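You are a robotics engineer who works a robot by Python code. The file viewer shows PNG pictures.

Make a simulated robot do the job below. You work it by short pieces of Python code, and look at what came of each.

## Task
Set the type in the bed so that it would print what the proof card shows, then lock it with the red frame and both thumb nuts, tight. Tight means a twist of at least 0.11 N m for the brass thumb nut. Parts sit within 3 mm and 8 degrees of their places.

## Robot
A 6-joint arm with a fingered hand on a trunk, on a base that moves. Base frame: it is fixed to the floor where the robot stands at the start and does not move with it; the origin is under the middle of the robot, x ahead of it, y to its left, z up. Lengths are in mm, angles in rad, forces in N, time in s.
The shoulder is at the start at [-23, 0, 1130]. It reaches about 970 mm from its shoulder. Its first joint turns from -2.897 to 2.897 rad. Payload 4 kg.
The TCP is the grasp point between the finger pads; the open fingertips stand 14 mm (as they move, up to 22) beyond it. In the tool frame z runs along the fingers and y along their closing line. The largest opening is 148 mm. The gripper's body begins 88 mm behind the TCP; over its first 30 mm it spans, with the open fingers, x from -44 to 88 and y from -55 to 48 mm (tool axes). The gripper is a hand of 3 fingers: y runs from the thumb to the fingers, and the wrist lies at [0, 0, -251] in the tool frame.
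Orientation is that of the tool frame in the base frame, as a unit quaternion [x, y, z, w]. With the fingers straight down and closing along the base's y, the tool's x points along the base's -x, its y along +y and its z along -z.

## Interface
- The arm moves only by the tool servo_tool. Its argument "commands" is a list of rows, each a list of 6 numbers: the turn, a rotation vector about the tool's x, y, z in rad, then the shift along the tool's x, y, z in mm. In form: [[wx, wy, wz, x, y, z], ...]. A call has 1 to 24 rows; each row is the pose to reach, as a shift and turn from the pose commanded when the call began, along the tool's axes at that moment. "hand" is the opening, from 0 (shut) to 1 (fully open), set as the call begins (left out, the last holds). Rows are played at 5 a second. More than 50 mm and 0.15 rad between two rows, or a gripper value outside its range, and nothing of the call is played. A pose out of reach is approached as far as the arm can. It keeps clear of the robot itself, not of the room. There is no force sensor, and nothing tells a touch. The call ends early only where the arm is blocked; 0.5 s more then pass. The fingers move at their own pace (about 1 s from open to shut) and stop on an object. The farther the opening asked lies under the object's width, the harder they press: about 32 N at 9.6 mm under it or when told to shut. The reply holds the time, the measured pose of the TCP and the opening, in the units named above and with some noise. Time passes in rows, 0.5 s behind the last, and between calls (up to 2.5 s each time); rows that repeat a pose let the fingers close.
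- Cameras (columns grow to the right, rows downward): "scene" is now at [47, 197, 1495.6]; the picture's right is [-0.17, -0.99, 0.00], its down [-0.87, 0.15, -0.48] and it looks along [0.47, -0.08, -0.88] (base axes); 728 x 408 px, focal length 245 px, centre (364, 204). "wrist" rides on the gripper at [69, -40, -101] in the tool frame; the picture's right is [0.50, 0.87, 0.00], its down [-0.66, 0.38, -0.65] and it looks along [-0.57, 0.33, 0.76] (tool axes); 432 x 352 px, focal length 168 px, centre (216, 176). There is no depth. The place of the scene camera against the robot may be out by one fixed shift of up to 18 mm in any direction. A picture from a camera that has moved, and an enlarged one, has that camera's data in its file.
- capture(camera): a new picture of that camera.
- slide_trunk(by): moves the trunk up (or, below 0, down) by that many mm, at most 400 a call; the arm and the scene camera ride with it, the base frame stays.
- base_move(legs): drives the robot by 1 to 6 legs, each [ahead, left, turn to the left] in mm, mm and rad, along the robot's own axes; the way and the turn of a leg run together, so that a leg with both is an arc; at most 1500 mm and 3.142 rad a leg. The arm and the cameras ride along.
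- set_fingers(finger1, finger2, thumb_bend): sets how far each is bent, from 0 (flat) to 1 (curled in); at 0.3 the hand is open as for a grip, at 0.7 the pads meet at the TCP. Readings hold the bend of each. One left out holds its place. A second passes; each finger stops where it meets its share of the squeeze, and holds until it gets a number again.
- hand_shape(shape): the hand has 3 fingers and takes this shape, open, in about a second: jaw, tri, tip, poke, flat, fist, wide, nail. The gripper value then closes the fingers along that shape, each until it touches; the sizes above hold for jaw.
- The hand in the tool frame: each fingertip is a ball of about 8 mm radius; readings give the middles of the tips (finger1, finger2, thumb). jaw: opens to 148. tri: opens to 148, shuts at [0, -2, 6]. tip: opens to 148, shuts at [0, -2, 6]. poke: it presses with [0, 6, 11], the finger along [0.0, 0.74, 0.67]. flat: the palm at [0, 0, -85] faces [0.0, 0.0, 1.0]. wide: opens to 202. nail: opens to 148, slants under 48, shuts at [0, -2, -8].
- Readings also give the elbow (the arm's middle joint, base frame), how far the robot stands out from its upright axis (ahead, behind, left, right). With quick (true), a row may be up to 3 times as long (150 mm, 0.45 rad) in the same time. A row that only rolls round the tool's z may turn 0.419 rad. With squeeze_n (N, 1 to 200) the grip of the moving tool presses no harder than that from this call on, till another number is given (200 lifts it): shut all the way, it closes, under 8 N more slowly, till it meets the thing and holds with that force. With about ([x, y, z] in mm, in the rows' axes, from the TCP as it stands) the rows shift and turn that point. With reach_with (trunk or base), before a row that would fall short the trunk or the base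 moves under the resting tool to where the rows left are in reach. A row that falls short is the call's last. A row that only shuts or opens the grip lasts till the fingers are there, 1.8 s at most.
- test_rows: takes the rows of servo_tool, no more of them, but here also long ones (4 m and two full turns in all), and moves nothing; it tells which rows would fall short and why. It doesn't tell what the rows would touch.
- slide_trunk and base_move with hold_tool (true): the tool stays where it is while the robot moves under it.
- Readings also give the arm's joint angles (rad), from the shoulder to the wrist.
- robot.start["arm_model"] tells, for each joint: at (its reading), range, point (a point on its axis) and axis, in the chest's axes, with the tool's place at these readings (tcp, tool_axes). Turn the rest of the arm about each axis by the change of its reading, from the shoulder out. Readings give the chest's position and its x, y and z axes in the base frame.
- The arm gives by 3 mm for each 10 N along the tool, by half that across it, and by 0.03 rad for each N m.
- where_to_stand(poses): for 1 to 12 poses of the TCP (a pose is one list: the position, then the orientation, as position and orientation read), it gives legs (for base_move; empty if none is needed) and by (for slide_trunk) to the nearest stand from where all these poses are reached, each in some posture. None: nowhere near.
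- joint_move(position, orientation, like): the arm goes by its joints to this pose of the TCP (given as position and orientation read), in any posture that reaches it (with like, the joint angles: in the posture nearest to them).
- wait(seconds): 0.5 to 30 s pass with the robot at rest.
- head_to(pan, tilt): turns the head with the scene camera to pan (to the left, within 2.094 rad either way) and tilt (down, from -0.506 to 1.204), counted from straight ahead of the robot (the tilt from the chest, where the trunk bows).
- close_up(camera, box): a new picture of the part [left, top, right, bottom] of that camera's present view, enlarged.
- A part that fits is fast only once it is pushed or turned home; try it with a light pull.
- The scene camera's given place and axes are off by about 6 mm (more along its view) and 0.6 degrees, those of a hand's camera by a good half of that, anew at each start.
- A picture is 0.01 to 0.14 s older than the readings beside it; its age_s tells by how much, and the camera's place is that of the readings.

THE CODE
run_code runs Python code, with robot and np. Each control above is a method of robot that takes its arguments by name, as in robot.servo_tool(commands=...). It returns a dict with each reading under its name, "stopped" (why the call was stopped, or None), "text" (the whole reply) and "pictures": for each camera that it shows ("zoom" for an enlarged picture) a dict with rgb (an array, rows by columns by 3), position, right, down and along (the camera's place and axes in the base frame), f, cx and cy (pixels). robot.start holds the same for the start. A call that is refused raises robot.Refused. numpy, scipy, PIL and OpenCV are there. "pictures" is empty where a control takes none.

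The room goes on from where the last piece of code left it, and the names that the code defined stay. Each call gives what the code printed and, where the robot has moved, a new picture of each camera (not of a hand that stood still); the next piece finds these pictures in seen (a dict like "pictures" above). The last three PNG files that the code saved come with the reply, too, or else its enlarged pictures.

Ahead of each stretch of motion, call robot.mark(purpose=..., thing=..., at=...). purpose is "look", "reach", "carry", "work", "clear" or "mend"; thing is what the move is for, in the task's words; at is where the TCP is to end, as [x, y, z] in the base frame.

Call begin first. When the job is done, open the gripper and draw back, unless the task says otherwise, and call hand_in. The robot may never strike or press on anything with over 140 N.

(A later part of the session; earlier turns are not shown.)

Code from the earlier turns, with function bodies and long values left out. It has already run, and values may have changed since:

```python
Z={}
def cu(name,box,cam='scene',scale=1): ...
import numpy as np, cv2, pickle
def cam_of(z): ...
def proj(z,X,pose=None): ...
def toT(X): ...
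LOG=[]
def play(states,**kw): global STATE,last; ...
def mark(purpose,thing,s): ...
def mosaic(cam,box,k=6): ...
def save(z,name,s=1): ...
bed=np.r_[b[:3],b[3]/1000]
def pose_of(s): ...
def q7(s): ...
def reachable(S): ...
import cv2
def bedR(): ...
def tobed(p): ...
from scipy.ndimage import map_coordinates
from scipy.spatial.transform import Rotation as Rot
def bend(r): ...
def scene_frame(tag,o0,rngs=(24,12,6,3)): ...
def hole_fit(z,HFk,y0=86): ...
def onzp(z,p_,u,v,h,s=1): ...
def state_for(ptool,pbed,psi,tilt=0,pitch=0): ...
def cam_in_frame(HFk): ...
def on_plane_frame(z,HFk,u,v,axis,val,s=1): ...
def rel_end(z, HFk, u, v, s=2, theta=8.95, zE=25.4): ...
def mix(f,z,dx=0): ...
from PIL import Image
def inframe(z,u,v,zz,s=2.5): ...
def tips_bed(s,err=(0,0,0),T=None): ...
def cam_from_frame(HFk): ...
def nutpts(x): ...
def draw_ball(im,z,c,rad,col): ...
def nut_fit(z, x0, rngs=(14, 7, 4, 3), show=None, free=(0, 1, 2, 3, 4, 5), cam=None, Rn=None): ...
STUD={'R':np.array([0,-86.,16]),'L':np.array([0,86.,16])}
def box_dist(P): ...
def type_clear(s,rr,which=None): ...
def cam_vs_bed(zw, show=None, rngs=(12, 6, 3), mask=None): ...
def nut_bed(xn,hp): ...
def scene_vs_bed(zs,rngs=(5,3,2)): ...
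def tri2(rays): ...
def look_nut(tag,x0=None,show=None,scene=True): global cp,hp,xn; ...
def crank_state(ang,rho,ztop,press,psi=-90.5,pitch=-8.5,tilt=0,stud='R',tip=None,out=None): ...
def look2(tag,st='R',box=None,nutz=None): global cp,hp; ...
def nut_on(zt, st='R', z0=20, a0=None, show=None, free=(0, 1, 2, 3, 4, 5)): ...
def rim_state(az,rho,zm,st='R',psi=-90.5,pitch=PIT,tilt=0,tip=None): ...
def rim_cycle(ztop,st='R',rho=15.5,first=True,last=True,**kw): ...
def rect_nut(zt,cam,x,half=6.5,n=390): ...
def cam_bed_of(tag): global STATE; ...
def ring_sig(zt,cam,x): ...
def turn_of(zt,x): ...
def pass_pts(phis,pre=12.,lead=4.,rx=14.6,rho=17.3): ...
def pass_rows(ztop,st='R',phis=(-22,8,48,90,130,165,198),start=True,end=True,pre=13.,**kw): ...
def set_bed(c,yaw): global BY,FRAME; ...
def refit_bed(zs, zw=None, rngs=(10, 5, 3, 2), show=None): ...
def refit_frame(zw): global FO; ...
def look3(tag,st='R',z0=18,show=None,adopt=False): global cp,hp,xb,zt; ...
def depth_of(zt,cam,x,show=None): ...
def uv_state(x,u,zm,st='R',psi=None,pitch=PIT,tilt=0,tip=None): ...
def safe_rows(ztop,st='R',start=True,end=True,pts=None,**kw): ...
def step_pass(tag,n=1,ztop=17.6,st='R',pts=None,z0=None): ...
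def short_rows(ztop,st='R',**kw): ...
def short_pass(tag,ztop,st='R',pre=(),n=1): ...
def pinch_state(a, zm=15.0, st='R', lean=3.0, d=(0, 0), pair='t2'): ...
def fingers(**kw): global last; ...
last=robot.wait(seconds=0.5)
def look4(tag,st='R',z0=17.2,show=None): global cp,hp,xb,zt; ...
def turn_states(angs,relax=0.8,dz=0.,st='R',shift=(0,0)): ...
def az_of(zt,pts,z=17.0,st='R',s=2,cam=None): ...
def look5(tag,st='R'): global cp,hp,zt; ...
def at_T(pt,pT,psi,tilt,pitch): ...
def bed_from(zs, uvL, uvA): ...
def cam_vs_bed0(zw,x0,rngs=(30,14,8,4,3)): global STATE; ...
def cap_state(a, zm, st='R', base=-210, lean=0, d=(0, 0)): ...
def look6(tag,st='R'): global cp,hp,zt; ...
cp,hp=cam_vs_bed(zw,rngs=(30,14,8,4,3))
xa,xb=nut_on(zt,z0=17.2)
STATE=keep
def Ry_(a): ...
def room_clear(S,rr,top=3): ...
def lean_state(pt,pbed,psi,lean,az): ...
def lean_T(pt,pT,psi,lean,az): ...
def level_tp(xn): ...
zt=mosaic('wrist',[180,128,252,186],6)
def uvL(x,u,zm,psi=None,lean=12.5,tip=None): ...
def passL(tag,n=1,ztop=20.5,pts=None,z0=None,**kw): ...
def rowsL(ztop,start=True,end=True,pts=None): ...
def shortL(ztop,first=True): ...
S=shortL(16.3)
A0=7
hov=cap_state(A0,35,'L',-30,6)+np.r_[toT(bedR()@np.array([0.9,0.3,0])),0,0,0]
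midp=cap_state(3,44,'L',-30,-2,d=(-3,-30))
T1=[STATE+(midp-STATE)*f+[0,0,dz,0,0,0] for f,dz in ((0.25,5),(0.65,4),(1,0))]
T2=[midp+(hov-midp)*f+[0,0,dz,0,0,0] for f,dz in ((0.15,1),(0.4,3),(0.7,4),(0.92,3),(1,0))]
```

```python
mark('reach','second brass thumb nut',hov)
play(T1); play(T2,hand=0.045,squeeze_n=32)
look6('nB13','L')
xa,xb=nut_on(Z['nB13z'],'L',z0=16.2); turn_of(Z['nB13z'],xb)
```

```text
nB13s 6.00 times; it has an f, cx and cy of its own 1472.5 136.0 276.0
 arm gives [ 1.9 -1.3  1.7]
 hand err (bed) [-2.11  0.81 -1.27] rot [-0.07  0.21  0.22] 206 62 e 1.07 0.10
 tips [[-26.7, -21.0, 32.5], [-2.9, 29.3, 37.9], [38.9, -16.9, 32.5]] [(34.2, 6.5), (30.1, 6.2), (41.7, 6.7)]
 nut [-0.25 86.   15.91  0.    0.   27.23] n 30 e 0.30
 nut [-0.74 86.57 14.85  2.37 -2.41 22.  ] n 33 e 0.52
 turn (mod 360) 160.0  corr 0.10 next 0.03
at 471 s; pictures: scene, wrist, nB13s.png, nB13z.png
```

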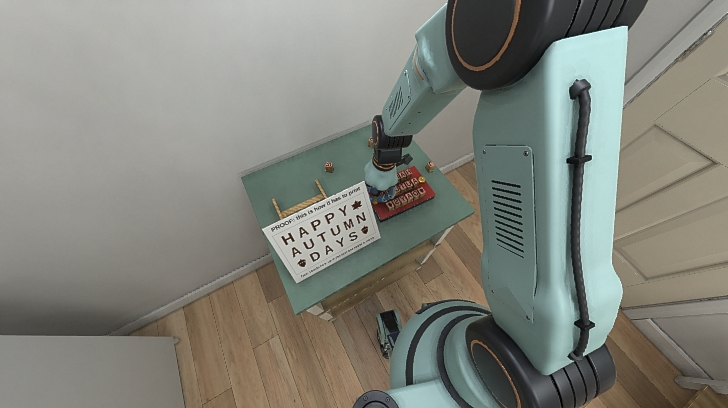

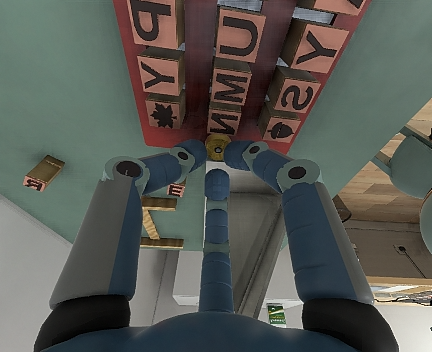

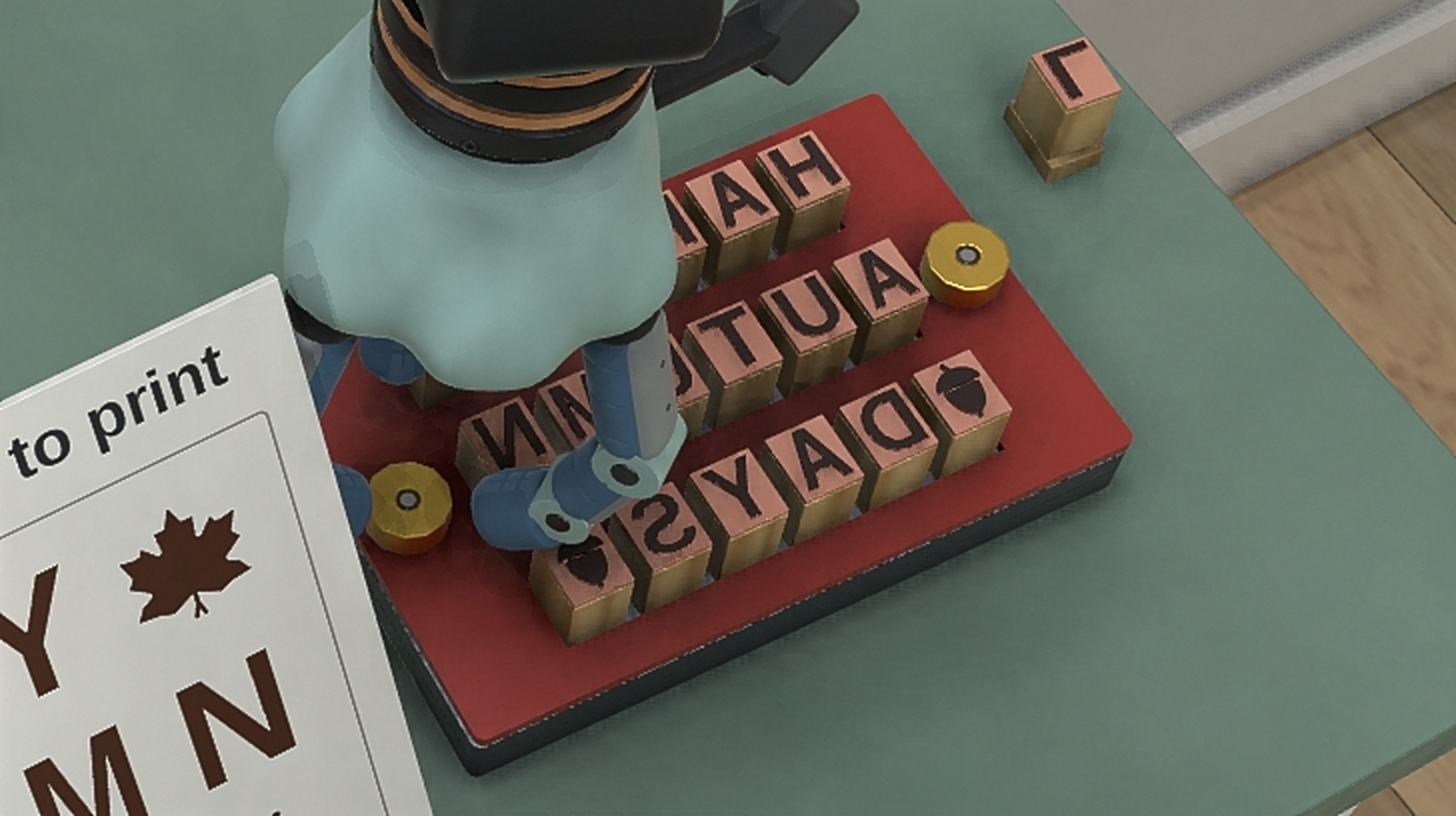

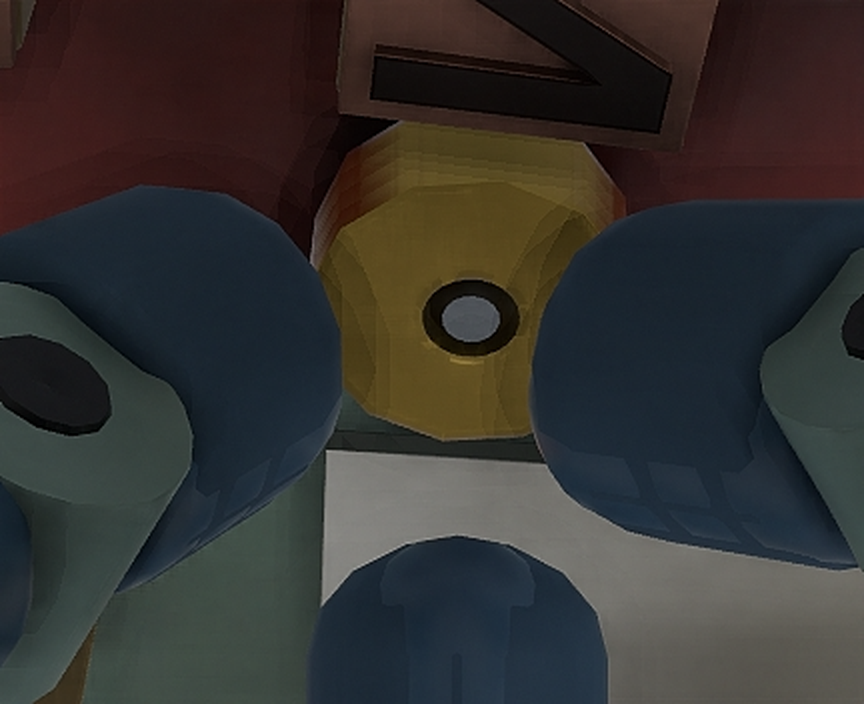

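```python
r=robot.capture(camera='wrist'); print({k:r[k] for k in r if k not in ('pictures','text')})
zs=cu('nB14s',[362,158,442,226],'scene',2)
zw=mosaic('wrist',[0,0,432,264],4); Z['nB14']=zw; cp,hp=cam_vs_bed(zw,rngs=(22,14,8,4,3)); save(zw,'nB14')
zt=mosaic('wrist',[180,125,250,181],6); save(zt,'nB14z',2)
print(tobed(hp[1]+hp[0]@[0,0,5.8])-np.r_[STUD['L'][:2],0])
```

```text
{'stopped': None, 'taken': ''}
nB14s 6.00 times; it has an f, cx and cy of its own 1472.5 136.0 276.0
 hand err (bed) [-0.15 -0.43  0.41] rot [-0.08  0.21  0.22] 203 63 e 1.08 0.11
[ 0.62 -0.54 35.21]
at 471 s; pictures: nB14s.png, nB14.png, nB14z.png
```

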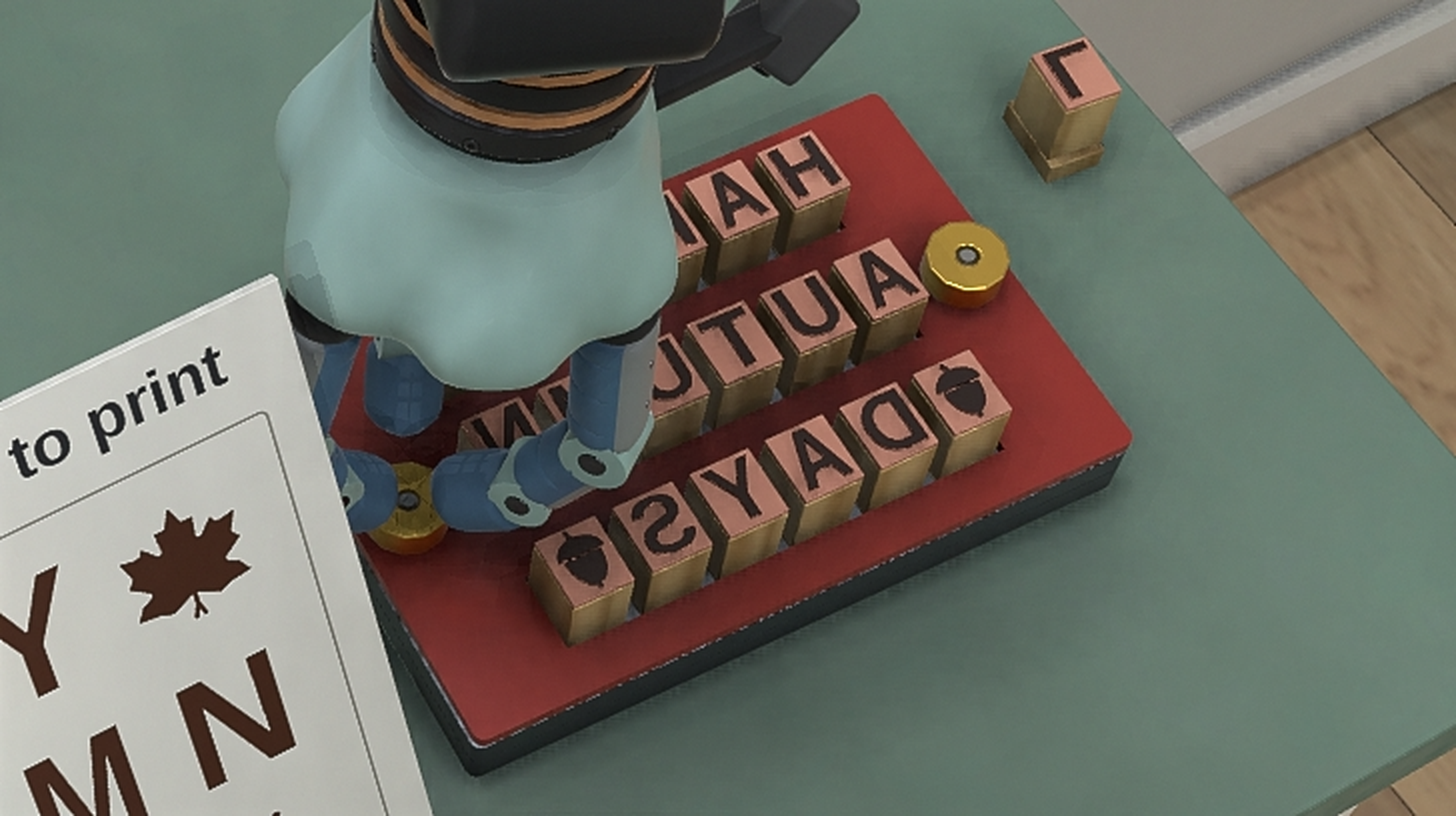

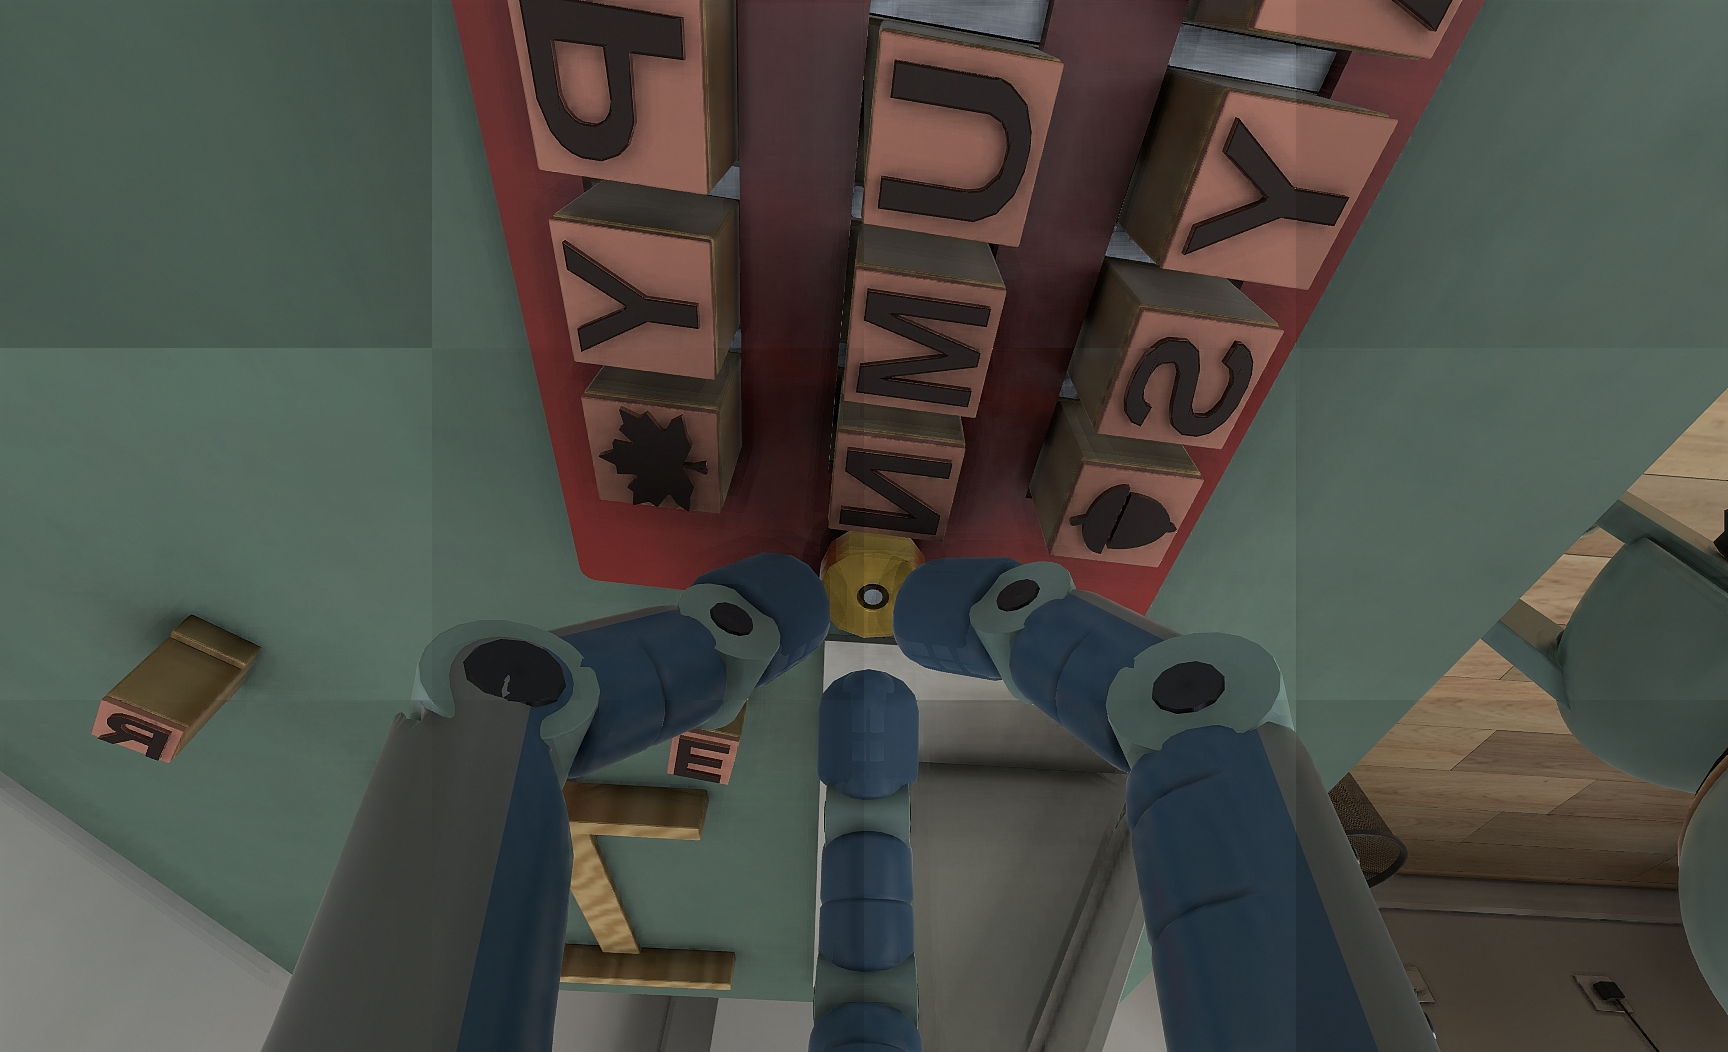

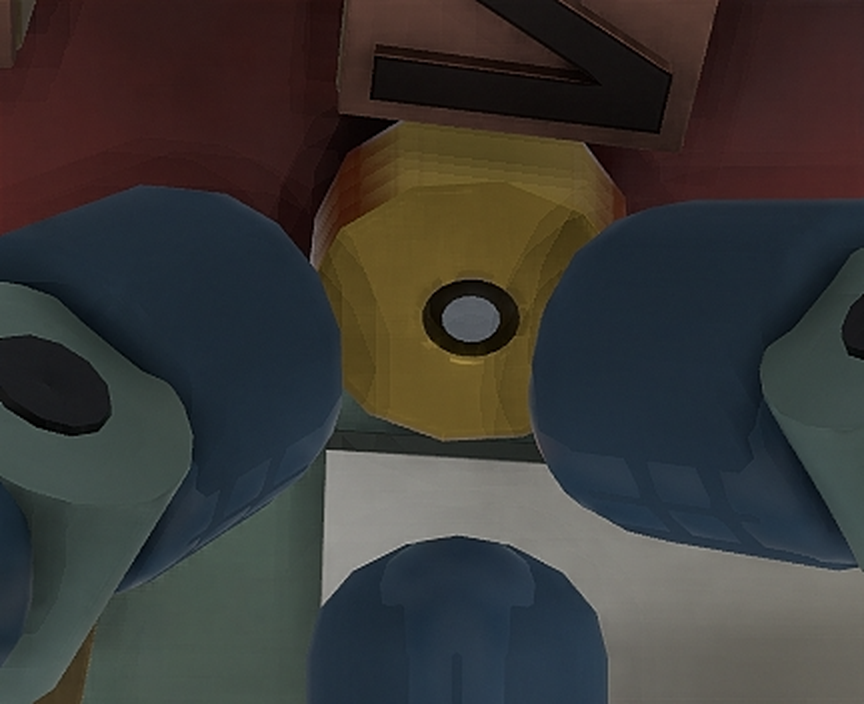

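```python
DL=np.array([0.4,0.7])
def capL(a,zm,lean=5,d=None): return cap_state(a,zm,'L',-30,lean,DL if d is None else d)
S=[capL(7,32,5.6),capL(7,28.5,5)]
mark('reach','second brass thumb nut',S[-1]); play(S,hand=0.045,squeeze_n=32)
look6('nB15','L')
```

```text
nB15s 6.00 times; it has an f, cx and cy of its own 1472.5 136.0 276.0
 arm gives [ 0.6 -0.7  0.7]
 hand err (bed) [-0.75  0.74 -0.23] rot [0.01 0.16 0.22] 211 63 e 1.18 0.12
 tips [[-8.8, -7.9, 28.2], [-1.3, 11.1, 29.4], [12.0, -4.8, 28.0]] [(12.2, 5.7), (10.9, 6.1), (12.9, 6.1)]
at 472 s; pictures: scene, wrist, nB15s.png, nB15z.png
```

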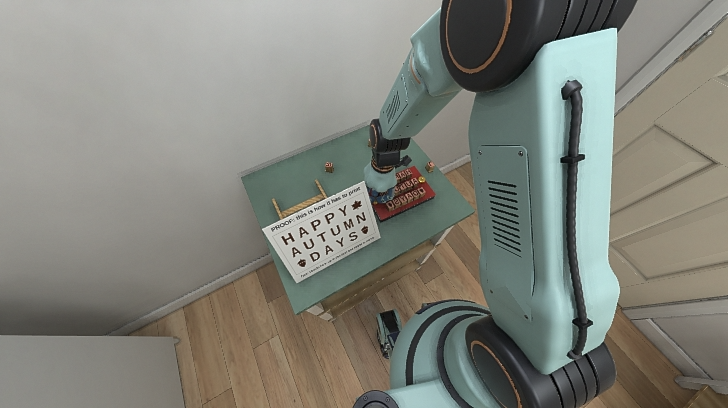

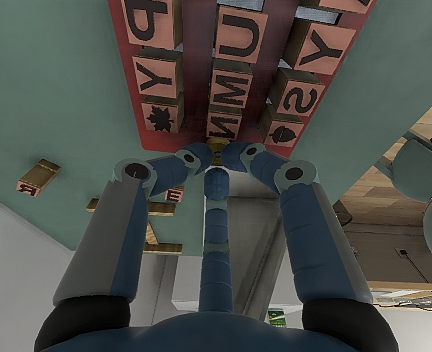

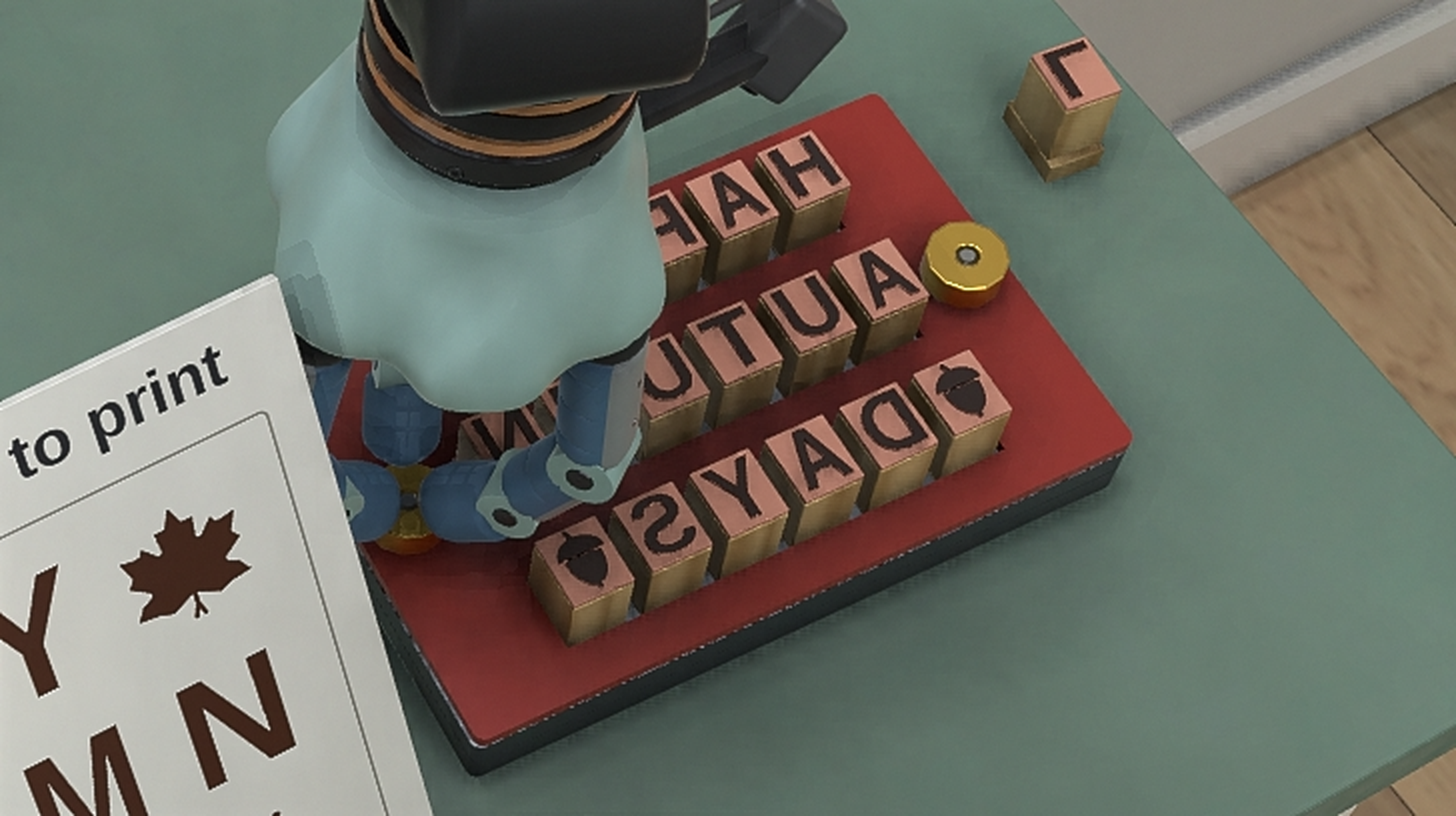

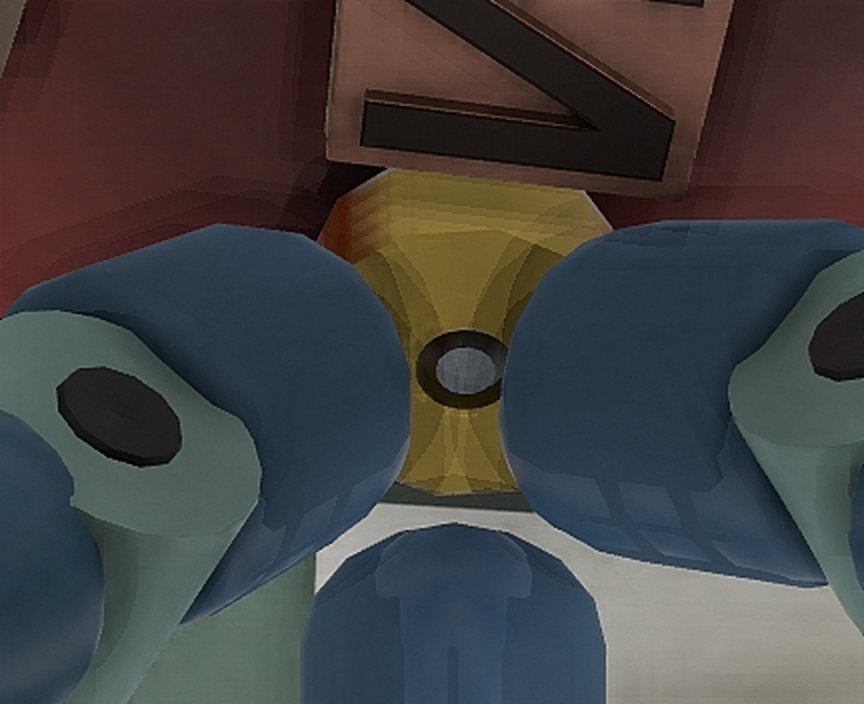

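```python
DL=np.array([0.0,0.9])
S=[capL(7,24),capL(7,19),capL(6,15.5)]+[capL(a,z_) for a,z_ in ((1.5,14),(-3,13.3),(-7.5,13),(-12,13),(-15,13))]
print(reachable(S))
mark('work','second brass thumb nut',S[-1]); play(S)
look6('nB16','L'); print(last['joint angles'])
o=Rot.from_quat(last['orientation']).as_matrix(); print('turn error',np.round(np.degrees(Rot.from_matrix(o@pose_of(STATE)[0].T).as_rotvec()),2))
```

```text
every row is in reach
nB16s 6.00 times; it has an f, cx and cy of its own 1472.5 136.0 276.0
 arm gives [-1.1 -2.6  9.7]
 hand err (bed) [-0.16  1.46  1.61] rot [-0.43 -0.14  0.25] 254 42 e 1.35 0.34
 tips [[-8.9, -5.0, 25.6], [1.1, 11.6, 25.0], [6.3, -8.9, 24.2]] [(8.8, 3.9), (12.6, 5.9), (11.0, 5.0)]
[-0.202, 0.546, 0.0, 2.056, 0.136, 0.421, -2.569]
turn error [-0.19 -0.42  0.2 ]
at 474 s; pictures: scene, wrist, nB16s.png, nB16z.png
```

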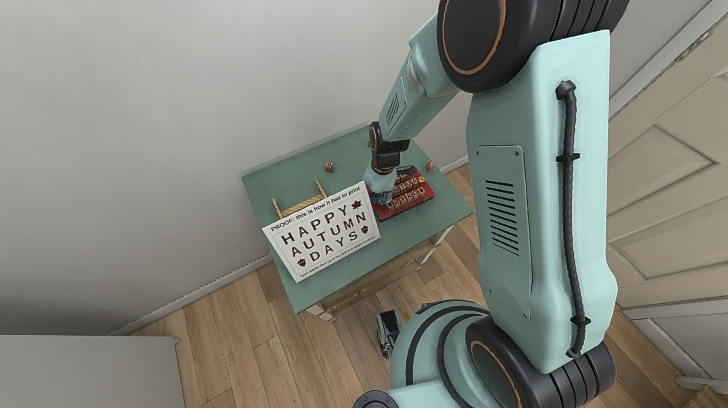

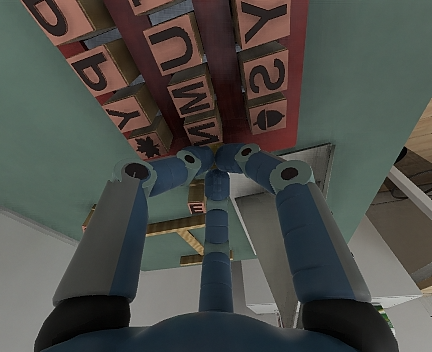

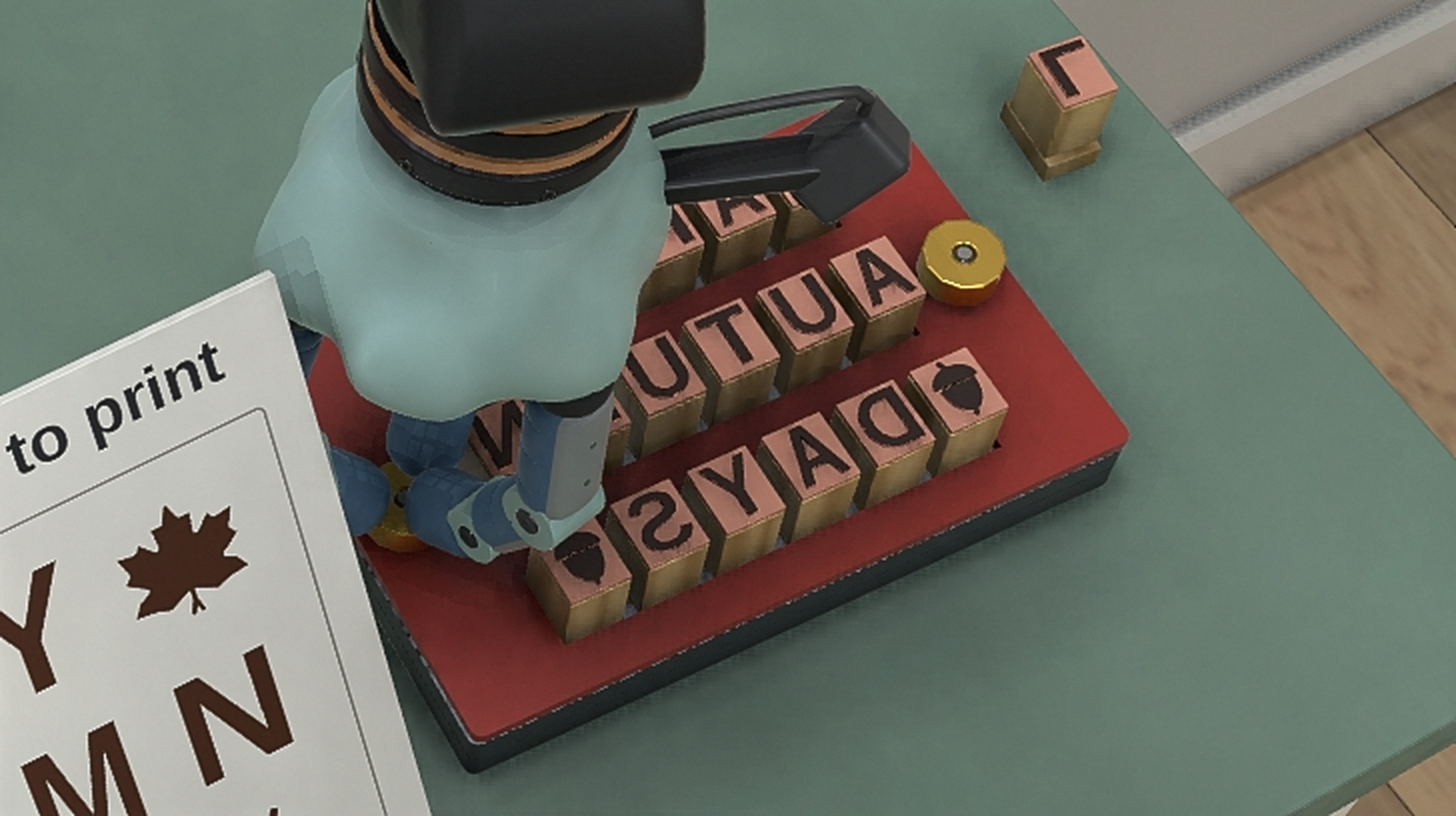

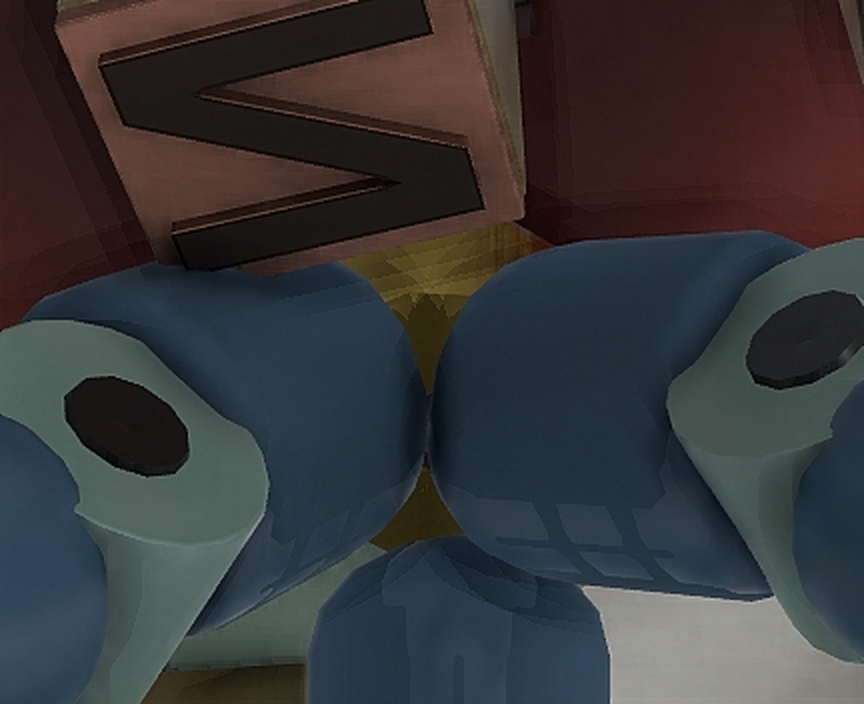

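```python
S=[capL(-15,22),capL(-14,31),capL(-7,35,5.6),capL(0.5,36,6),capL(7,36,6)]
mark('work','second brass thumb nut',S[-1]); play(S)
look6('nB17','L')
zt=Z['nB17z']; cam=(bedR().T@cp[0],tobed(cp[1]))
for a0 in (26,19,12,5):
    x=nut_fit(zt,[-0.3,86.0,16.1,0,0,a0],rngs=(7,4,3),cam=cam,Rn=np.eye(3),free=(0,1,5))
```

```text
nB17s 6.00 times; it has an f, cx and cy of its own 1472.5 136.0 276.0
 arm gives [-1.4  0.  -0.6]
 hand err (bed) [1.28 0.18 1.03] rot [-0.1   0.26  0.22] 204 66 e 0.96 0.16
 tips [[-11.3, -7.1, 35.7], [-1.4, 12.3, 37.2], [11.7, -4.6, 36.4]] [(13.5, 5.6), (11.8, 6.0), (13.0, 5.0)]
 nut [-0.36 86.02 16.1   0.    0.   24.18] n 29 e 0.56
 nut [-0.36 86.03 16.1   0.    0.   24.1 ] n 31 e 0.78
 nut [-0.28 85.97 16.1   0.    0.   18.82] n 29 e 0.50
 nut [-0.38 86.05 16.1   0.    0.   -3.88] n 37 e 0.70
at 475 s; pictures: scene, wrist, nB17s.png, nB17z.png
```

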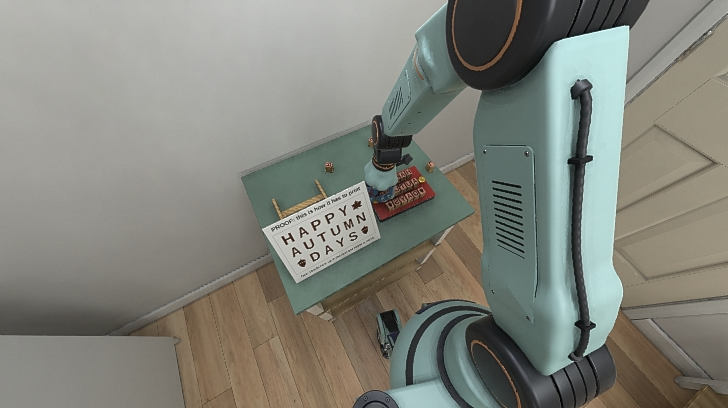

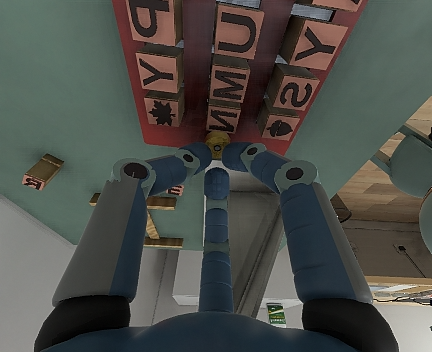

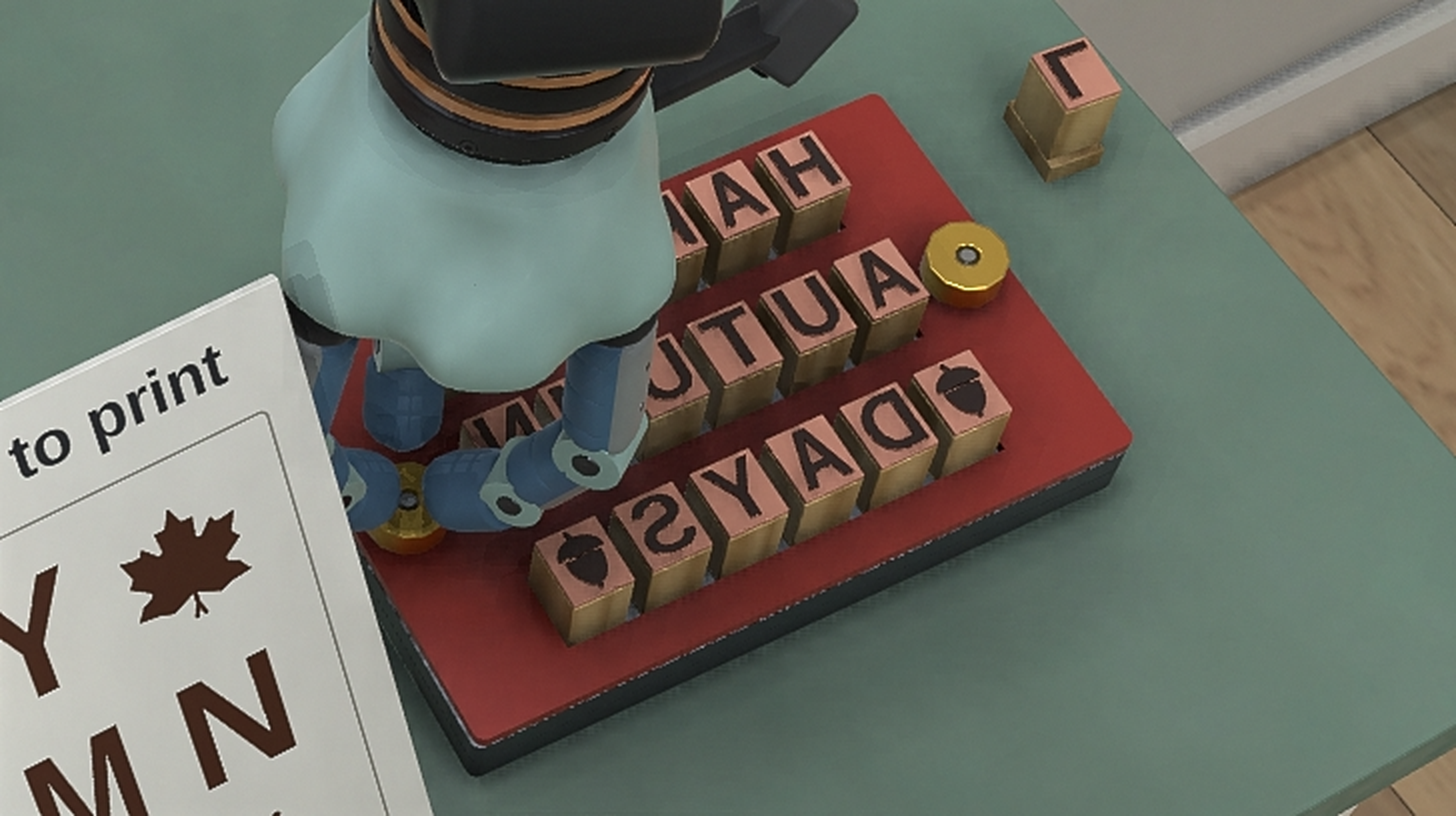

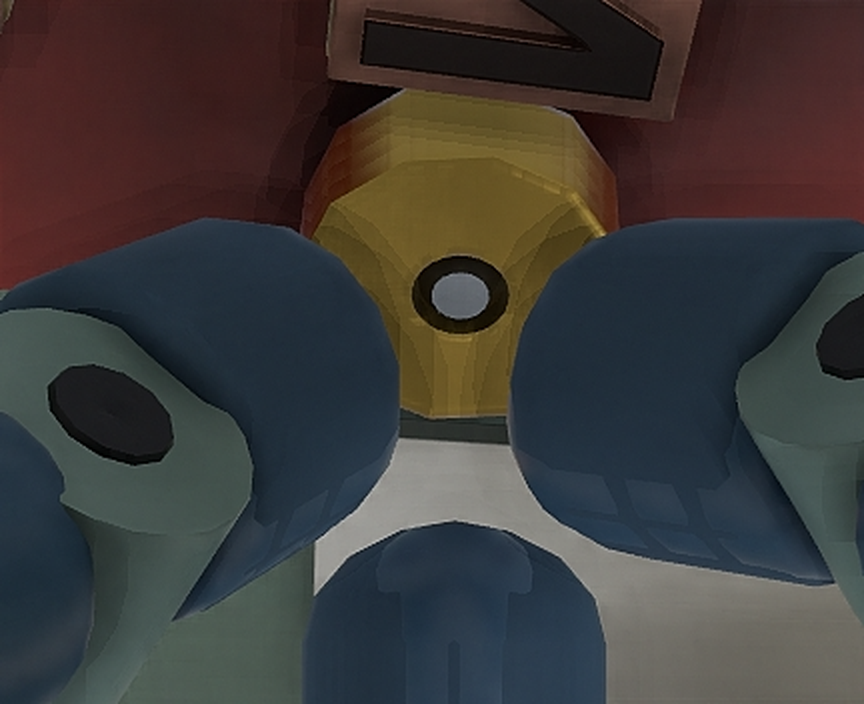

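```python
def rectL(zt,cam,c,half=13,n=650,gain=300):
    g=np.linspace(half,-half,n); X,Y=np.meshgrid(g,g,indexing='ij')
    P=np.c_[X.ravel()+c[0],Y.ravel()+c[1],np.full(X.size,c[2])]; q=proj(zt,P,cam)
    im=map_coordinates(zt['rgb'][...,0].astype(float),[q[:,1]-.5,q[:,0]-.5],order=3).reshape(n,n)
    m=np.median(im[n//2-60:n//2+60,n//2+110:n//2+200]); return np.clip((im/m-1)*gain+128,0,255).astype(np.uint8)
def camfor(tag):
    global STATE
    keep=STATE.copy(); STATE=Z[tag]['state'].copy()
    try: c,_=cam_vs_bed(Z[tag],rngs=(22,14,8,4,3))
    finally: STATE=keep
    return (bedR().T@c[0],tobed(c[1]))
ims=[rectL(Z[t+'z'],camfor(t),[-0.35,86,16.05],n=520) for t in ('nB12','nB13','nB17')]
Image.fromarray(np.hstack(ims)).save('cmp.png')
for s,r in LOG[-3:]: print(np.round(s,1),r['fingertips'],r['clock'])
```

```text
hand err (bed) [-3.19  0.01  0.27] rot [-0.38 -0.09  0.05] 438 138 e 0.77 0.07
 hand err (bed) [-0.15 -0.43  0.42] rot [-0.07  0.21  0.22] 206 62 e 1.07 0.10
 hand err (bed) [-0.13  0.13  0.42] rot [-0.1   0.26  0.22] 204 66 e 0.96 0.16
[412.8 -31.3 853.7 -26.1  -4.6  -2. ] [[11.1, 5.1, 5.7], [-9.3, 5.6, 6.1], [0.2, -12.9, 6.1]] 471.5
[412.4 -31.1 838.2 -48.1  -3.5  -3.5] [[8.4, 2.6, 3.9], [-10.4, 7.2, 5.9], [0.5, -11.0, 5.0]] 473.6
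[412.4 -31.2 861.2 -26.1  -5.5  -2.3] [[11.4, 7.2, 5.6], [-10.4, 5.6, 6.0], [0.1, -13.0, 5.0]] 475.1
at 475 s; pictures: cmp.png
```

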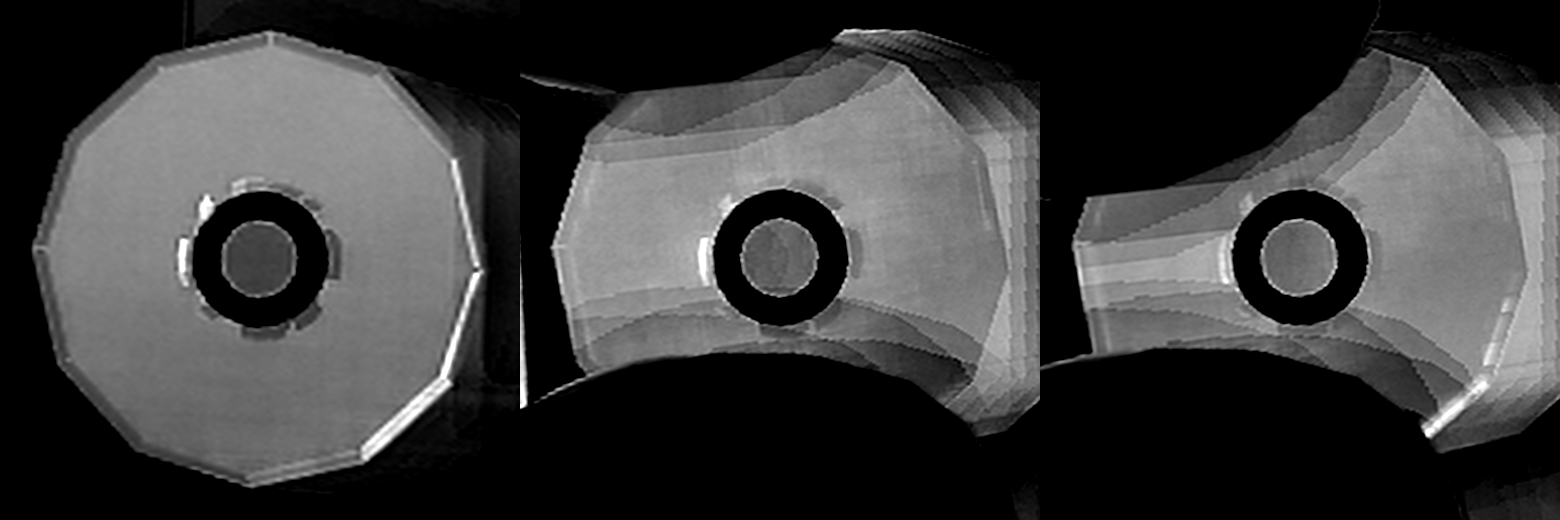

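```python
for i in range(152,175):
    s,r=LOG[i]; o=Rot.from_quat(r['orientation']).as_matrix()
    print(i,np.round(s,1).tolist(),r['clock'],r['shape'],r['bend'],r['fingertips'],'give',np.round(toT(np.array(r['position']))-s[:3],1),'rot',np.round(np.degrees(Rot.from_matrix(o@pose_of(s)[0].T).as_rotvec()),2))
ks=list(Z.keys()); i=ks.index('nB1'); print([(k,np.round(Z[k]['state'][:4],1).tolist()) if 'state' in Z[k] else k for k in ks[i-75:i]])
```

```text
152 [410.3, -127.0, 870.2, -101.8, 0.0, -12.5] 379.3 wide [0.34, 0.34, 0.35] [[64.2, 36.8, 5.7], [-65.2, 37.1, 5.2], [0.1, -73.8, 6.3]] give [-0.6  1.1 -0.9] rot [ 0.15  0.09 -0.07]
153 [410.3, -127.0, 869.9, -101.8, 0.0, -12.5] 382.0 wide [0.34, 0.34, 0.35] [[64.2, 36.8, 5.7], [-65.2, 37.1, 5.2], [0.6, -74.8, 5.6]] give [-0.3 -2.7  0.1] rot [ 0.15  0.09 -0.07]
154 [403.6, -134.7, 869.6, -101.8, 0.0, -12.5] 384.2 wide [0.34, 0.34, 0.35] [[64.2, 36.8, 5.7], [-65.2, 37.1, 5.2], [-0.7, -73.5, 5.4]] give [-1.7 -1.8 -1.5] rot [ 0.15  0.09 -0.07]
155 [403.6, -134.7, 869.4, -101.8, 0.0, -12.5] 386.2 wide [0.34, 0.34, 0.35] [[64.2, 36.8, 5.7], [-65.2, 37.1, 5.2], [0.0, -74.9, 5.8]] give [-1.8 -1.4 -0.5] rot [ 0.15  0.09 -0.07]
156 [375.9, -180.1, 872.7, -129.8, 2.6, -1.5] 387.5 wide [0.05, 0.05, 0.0] [[95.1, 55.3, -12.1], [-94.4, 54.2, -11.6], [-0.7, -109.5, -13.4]] give [-1.4 -1.7 -0.2] rot [ 0.21 -0.15 -0.35]
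157 [375.9, -180.1, 872.7, -129.8, 2.6, -1.5] 388.8 fingers [0.05, 0.5, 0.31] [[95.1, 55.3, -12.1], [-37.0, 21.6, 11.5], [0.0, -56.6, 13.9]] give [-1.3 -1.3 -0.2] rot [ 0.24 -0.04 -0.23]
158 [375.9, -180.1, 840.7, -129.8, 2.6, -1.5] 390.8 fingers [0.05, 0.59, 0.59] [[95.1, 55.3, -12.1], [-24.5, 13.9, 5.3], [0.4, -27.9, 5.6]] give [ 0.8 -1.   0.6] rot [ 0.11 -0.14 -0.01]
159 [375.9, -180.1, 840.7, -129.8, 2.6, -1.5] 392.0 fingers [0.05, 0.62, 0.68] [[95.1, 55.3, -12.1], [-16.6, 11.3, 9.4], [-0.2, -12.7, 5.4]] give [-1.3 -3.4  1.8] rot [ 0.04 -0.47 -0.35]
160 [378.3, -180.7, 840.7, -159.8, 2.6, -1.5] 393.4 fingers [0.05, 0.64, 0.7] [[95.1, 55.3, -12.1], [-12.6, 13.7, 8.4], [0.4, -8.6, 8.7]] give [-2.  -2.6  9.1] rot [-0.25  0.12  0.11]
161 [381.6, -181.8, 840.7, -194.8, 2.6, -1.5] 394.7 fingers [0.05, 0.67, 0.7] [[95.1, 55.3, -12.1], [-6.1, 15.3, 6.9], [-0.6, -7.5, 7.8]] give [-1.9 -3.5  7.1] rot [-0.16  0.32  0.2 ]
162 [381.6, -181.8, 840.7, -194.8, 2.6, -1.5] 395.9 fingers [0.05, 0.61, 0.6] [[95.1, 55.3, -12.1], [-22.0, 12.8, 6.4], [-0.8, -27.5, 7.2]] give [-0.9  1.2  0.7] rot [ 0.09  0.1  -0.05]
163 [377.3, -180.4, 838.5, -139.8, 2.6, -1.5] 398.0 fingers [0.05, 0.6, 0.6] [[95.1, 55.3, -12.1], [-22.0, 12.8, 6.4], [0.4, -26.5, 5.6]] give [-0.2 -0.3  0.8] rot [ 0.07  0.05 -0.1 ]
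164 [377.3, -180.4, 838.5, -139.8, 2.6, -1.5] 399.3 fingers [0.05, 0.62, 0.64] [[95.1, 55.3, -12.1], [-18.5, 12.0, 6.8], [0.5, -18.3, 4.8]] give [-0.9 -1.5  2.2] rot [ 0.05 -0.42 -0.23]
165 [381.5, -181.3, 838.5, -175.8, 2.6, -1.5] 401.0 fingers [0.05, 0.64, 0.64] [[95.1, 55.3, -12.1], [-14.0, 13.3, 7.9], [0.5, -18.3, 4.8]] give [-0.3 -0.4  2.4] rot [-0.18 -0.    0.18]
166 [381.5, -181.3, 838.5, -175.8, 2.6, -1.5] 402.2 fingers [0.05, 0.64, 0.65] [[95.1, 55.3, -12.1], [-12.0, 13.2, 8.0], [-0.1, -16.3, 4.2]] give [-1.3  0.1  4. ] rot [-0.47 -0.22 -0.02]
167 [383.1, -181.8, 838.5, -189.8, 2.6, -1.5] 403.5 fingers [0.05, 0.65, 0.63] [[95.1, 55.3, -12.1], [-9.5, 14.5, 7.8], [-0.2, -16.3, 2.5]] give [-0.1 -1.4  4. ] rot [ 0.14 -0.25 -0.1 ]
168 [413.7, -208.9, 838.5, -182.8, 2.6, -1.5] 405.6 fingers [0.05, 0.65, 0.66] [[95.1, 55.3, -12.1], [-12.9, 3.1, 9.8], [0.1, -12.5, 5.1]] give [-7.6  5.1  6.9] rot [-0.12  1.19 -0.45]
169 [405.0, -204.2, 871.0, -189.1, 1.3, -0.8] 407.1 fingers [0.05, 0.68, 0.73] [[95.1, 55.3, -12.1], [-12.5, -6.2, 10.5], [-0.4, -1.8, 1.1]] give [-0.4 -0.7  0.2] rot [-0.15  0.05 -0.09]
170 [401.9, -203.2, 868.2, -195.5, 0.0, 0.0] 408.6 wide [0.42, 0.68, 0.67] [[52.1, 30.1, 6.3], [-10.6, 5.6, 6.1], [0.3, -12.3, 5.8]] give [ 0.  -1.4 -0.4] rot [ 0.08  0.08 -0.  ]
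171 [402.6, -202.4, 841.2, -195.5, 0.0, 0.0] 411.3 wide [0.68, 0.69, 0.67] [[11.3, 4.8, 5.3], [-9.8, 5.5, 4.0], [0.4, -12.7, 5.3]] give [ 2.7 -2.6  8.5] rot [-0.14 -0.49 -0.  ]
172 [402.6, -202.4, 836.2, -225.5, 0.0, 0.0] 413.0 wide [0.68, 0.68, 0.68] [[11.9, 4.8, 6.0], [-9.2, 8.4, 5.6], [-0.2, -11.0, 4.6]] give [ 0.5 -1.5 13.4] rot [-0.4  -0.66  0.45]
173 [402.6, -202.4, 870.2, -225.5, 0.0, 0.0] 414.4 wide [0.68, 0.67, 0.67] [[10.9, 6.1, 5.7], [-10.6, 5.5, 5.5], [-0.9, -12.7, 5.6]] give [ 2.1 -2.3  1.4] rot [-0.26 -0.02  0.03]
174 [687.3, -194.2, 819.8, -174.0, -1.9, -4.6] 417.8 wide [0.6, 0.6, 0.6] [[22.2, 12.6, 6.3], [-22.1, 13.8, 6.1], [0.1, -25.9, 6.4]] give [ 0.5 -0.7  0.9] rot [-0.15  0.29 -0.27]
['rm4s', ('rm5', [431.5, -131.0, 871.5, -90.5]), ('rm5z', [431.5, -131.0, 871.5, -90.5]), 'rm5s', ('rm6', [431.5, -129.5, 870.7, -90.5]), ('rm6z', [431.5, -129.5, 870.7, -90.5]), 'rm6s', 'ovw', 'rm7s', ('rm7', [403.5, -140.4, 855.6, -100.7]), ('rm7z', [403.5, -140.4, 855.6, -100.7]), 'rm8s', ('rm8', [391.1, -132.3, 855.6, -100.7]), ('rm8z', [391.1, -132.3, 855.6, -100.7]), 'rm9s', ('rm9', [407.2, -141.0, 870.9, -100.7]), ('rm9z', [407.2, -141.0, 870.9, -100.7]), 'cardbase', 'cardbase2', 'rm10s', ('rm10', [410.3, -127.0, 870.7, -101.8]), ('rm10z', [410.3, -127.0, 870.7, -101.8]), 'rm11s', ('rm11', [410.3, -127.0, 870.2, -101.8]), ('rm11z', [410.3, -127.0, 870.2, -101.8]), 'rm12s', ('rm12', [410.3, -127.0, 869.9, -101.8]), ('rm12z', [410.3, -127.0, 869.9, -101.8]), 'rm13s', ('rm13', [403.6, -134.7, 869.6, -101.8]), ('rm13z', [403.6, -134.7, 869.6, -101.8]), 'rm14s', ('rm14', [403.6, -134.7, 869.4, -101.8]), ('rm14z', [403.6, -134.7, 869.4, -101.8]), 'pn0s', ('pn0', [375.9, -180.1, 840.7, -129.8]), ('pn0z', [375.9, -180.1, 840.7, -129.8]), 'pn1s', ('pn1', [375.9, -180.1, 840.7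, -129.8]), ('pn1z', [375.9, -180.1, 840.7, -129.8]), 'pn2s', ('pn2', [378.3, -180.7, 840.7, -159.8]), ('pn2z', [378.3, -180.7, 840.7, -159.8]), 'pn3s', ('pn3', [381.6, -181.8, 840.7, -194.8]), ('pn3z', [381.6, -181.8, 840.7, -194.8]), 'pn4s', ('pn4', [377.3, -180.4, 838.5, -139.8]), ('pn4z', [377.3, -180.4, 838.5, -139.8]), 'pn5s', ('pn5', [377.3, -180.4, 838.5, -139.8]), ('pn5z', [377.3, -180.4, 838.5, -139.8]), 'pn6s', ('pn6', [381.5, -181.3, 838.5, -175.8]), ('pn6z', [381.5, -181.3, 838.5, -175.8]), 'pn7as', ('pn7a', [381.5, -181.3, 838.5, -175.8]), ('pn7az', [381.5, -181.3, 838.5, -175.8]), 'pn7s', ('pn7', [383.1, -181.8, 838.5, -189.8]), ('pn7z', [383.1, -181.8, 838.5, -189.8]), 'dr1s', ('dr1', [413.7, -208.9, 838.5, -182.8]), ('dr1z', [413.7, -208.9, 838.5, -182.8]), 'cp0s', ('cp0', [401.9, -203.2, 868.2, -195.5]), ('cp0z', [401.9, -203.2, 868.2, -195.5]), 'cp1s', ('cp1', [402.6, -202.4, 841.2, -195.5]), ('cp1z', [402.6, -202.4, 841.2, -195.5]), 'cp2s', ('cp2', [402.6, -202.4, 836.2, -225.5]), ('cp2z', [402.6, -202.4, 836.2, -225.5]), ('cp3', [402.6, -202.4, 870.2, -225.5]), ('cp3z', [402.6, -202.4, 870.2, -225.5])]
at 475 s; pictures: none, as the robot has not moved
```

```python
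bed_now=np.array(bed).copy()
def tile(tag,st='R',n=300):
    global STATE
    keep=STATE.copy(); z=Z[tag]; STATE=z['state'].copy()
    try:
        # camera from its own reading, centred on the bore by hand later
        cam=cam_of(Z[tag+'z'])
    finally: STATE=keep
    im=Z[tag+'z']['rgb']; im=np.clip(im.astype(float)*1.7,0,255).astype(np.uint8)
    im=cv2.resize(im,None,fx=360/im.shape[0],fy=360/im.shape[0]); im=np.ascontiguousarray(im[:360,:440]); 
    out=np.zeros((360,440,3),np.uint8); out[:im.shape[0],:im.shape[1]]=im
    cv2.putText(out,tag+' psi %.0f'%z['state'][3],(5,20),0,0.6,(255,255,255),2); return out
tags=['rm12','rm13','rm14','pn0','pn1','pn2','pn3','pn4','pn5','pn6','pn7a','pn7','dr1','cp0','cp2','cp3']
T_=[tile(t) for t in tags]
Image.fromarray(np.vstack([np.hstack(T_[i:i+4]) for i in range(0,16,4)])).save('hist.png')
```

```text
at 475 s; pictures: hist.png
```

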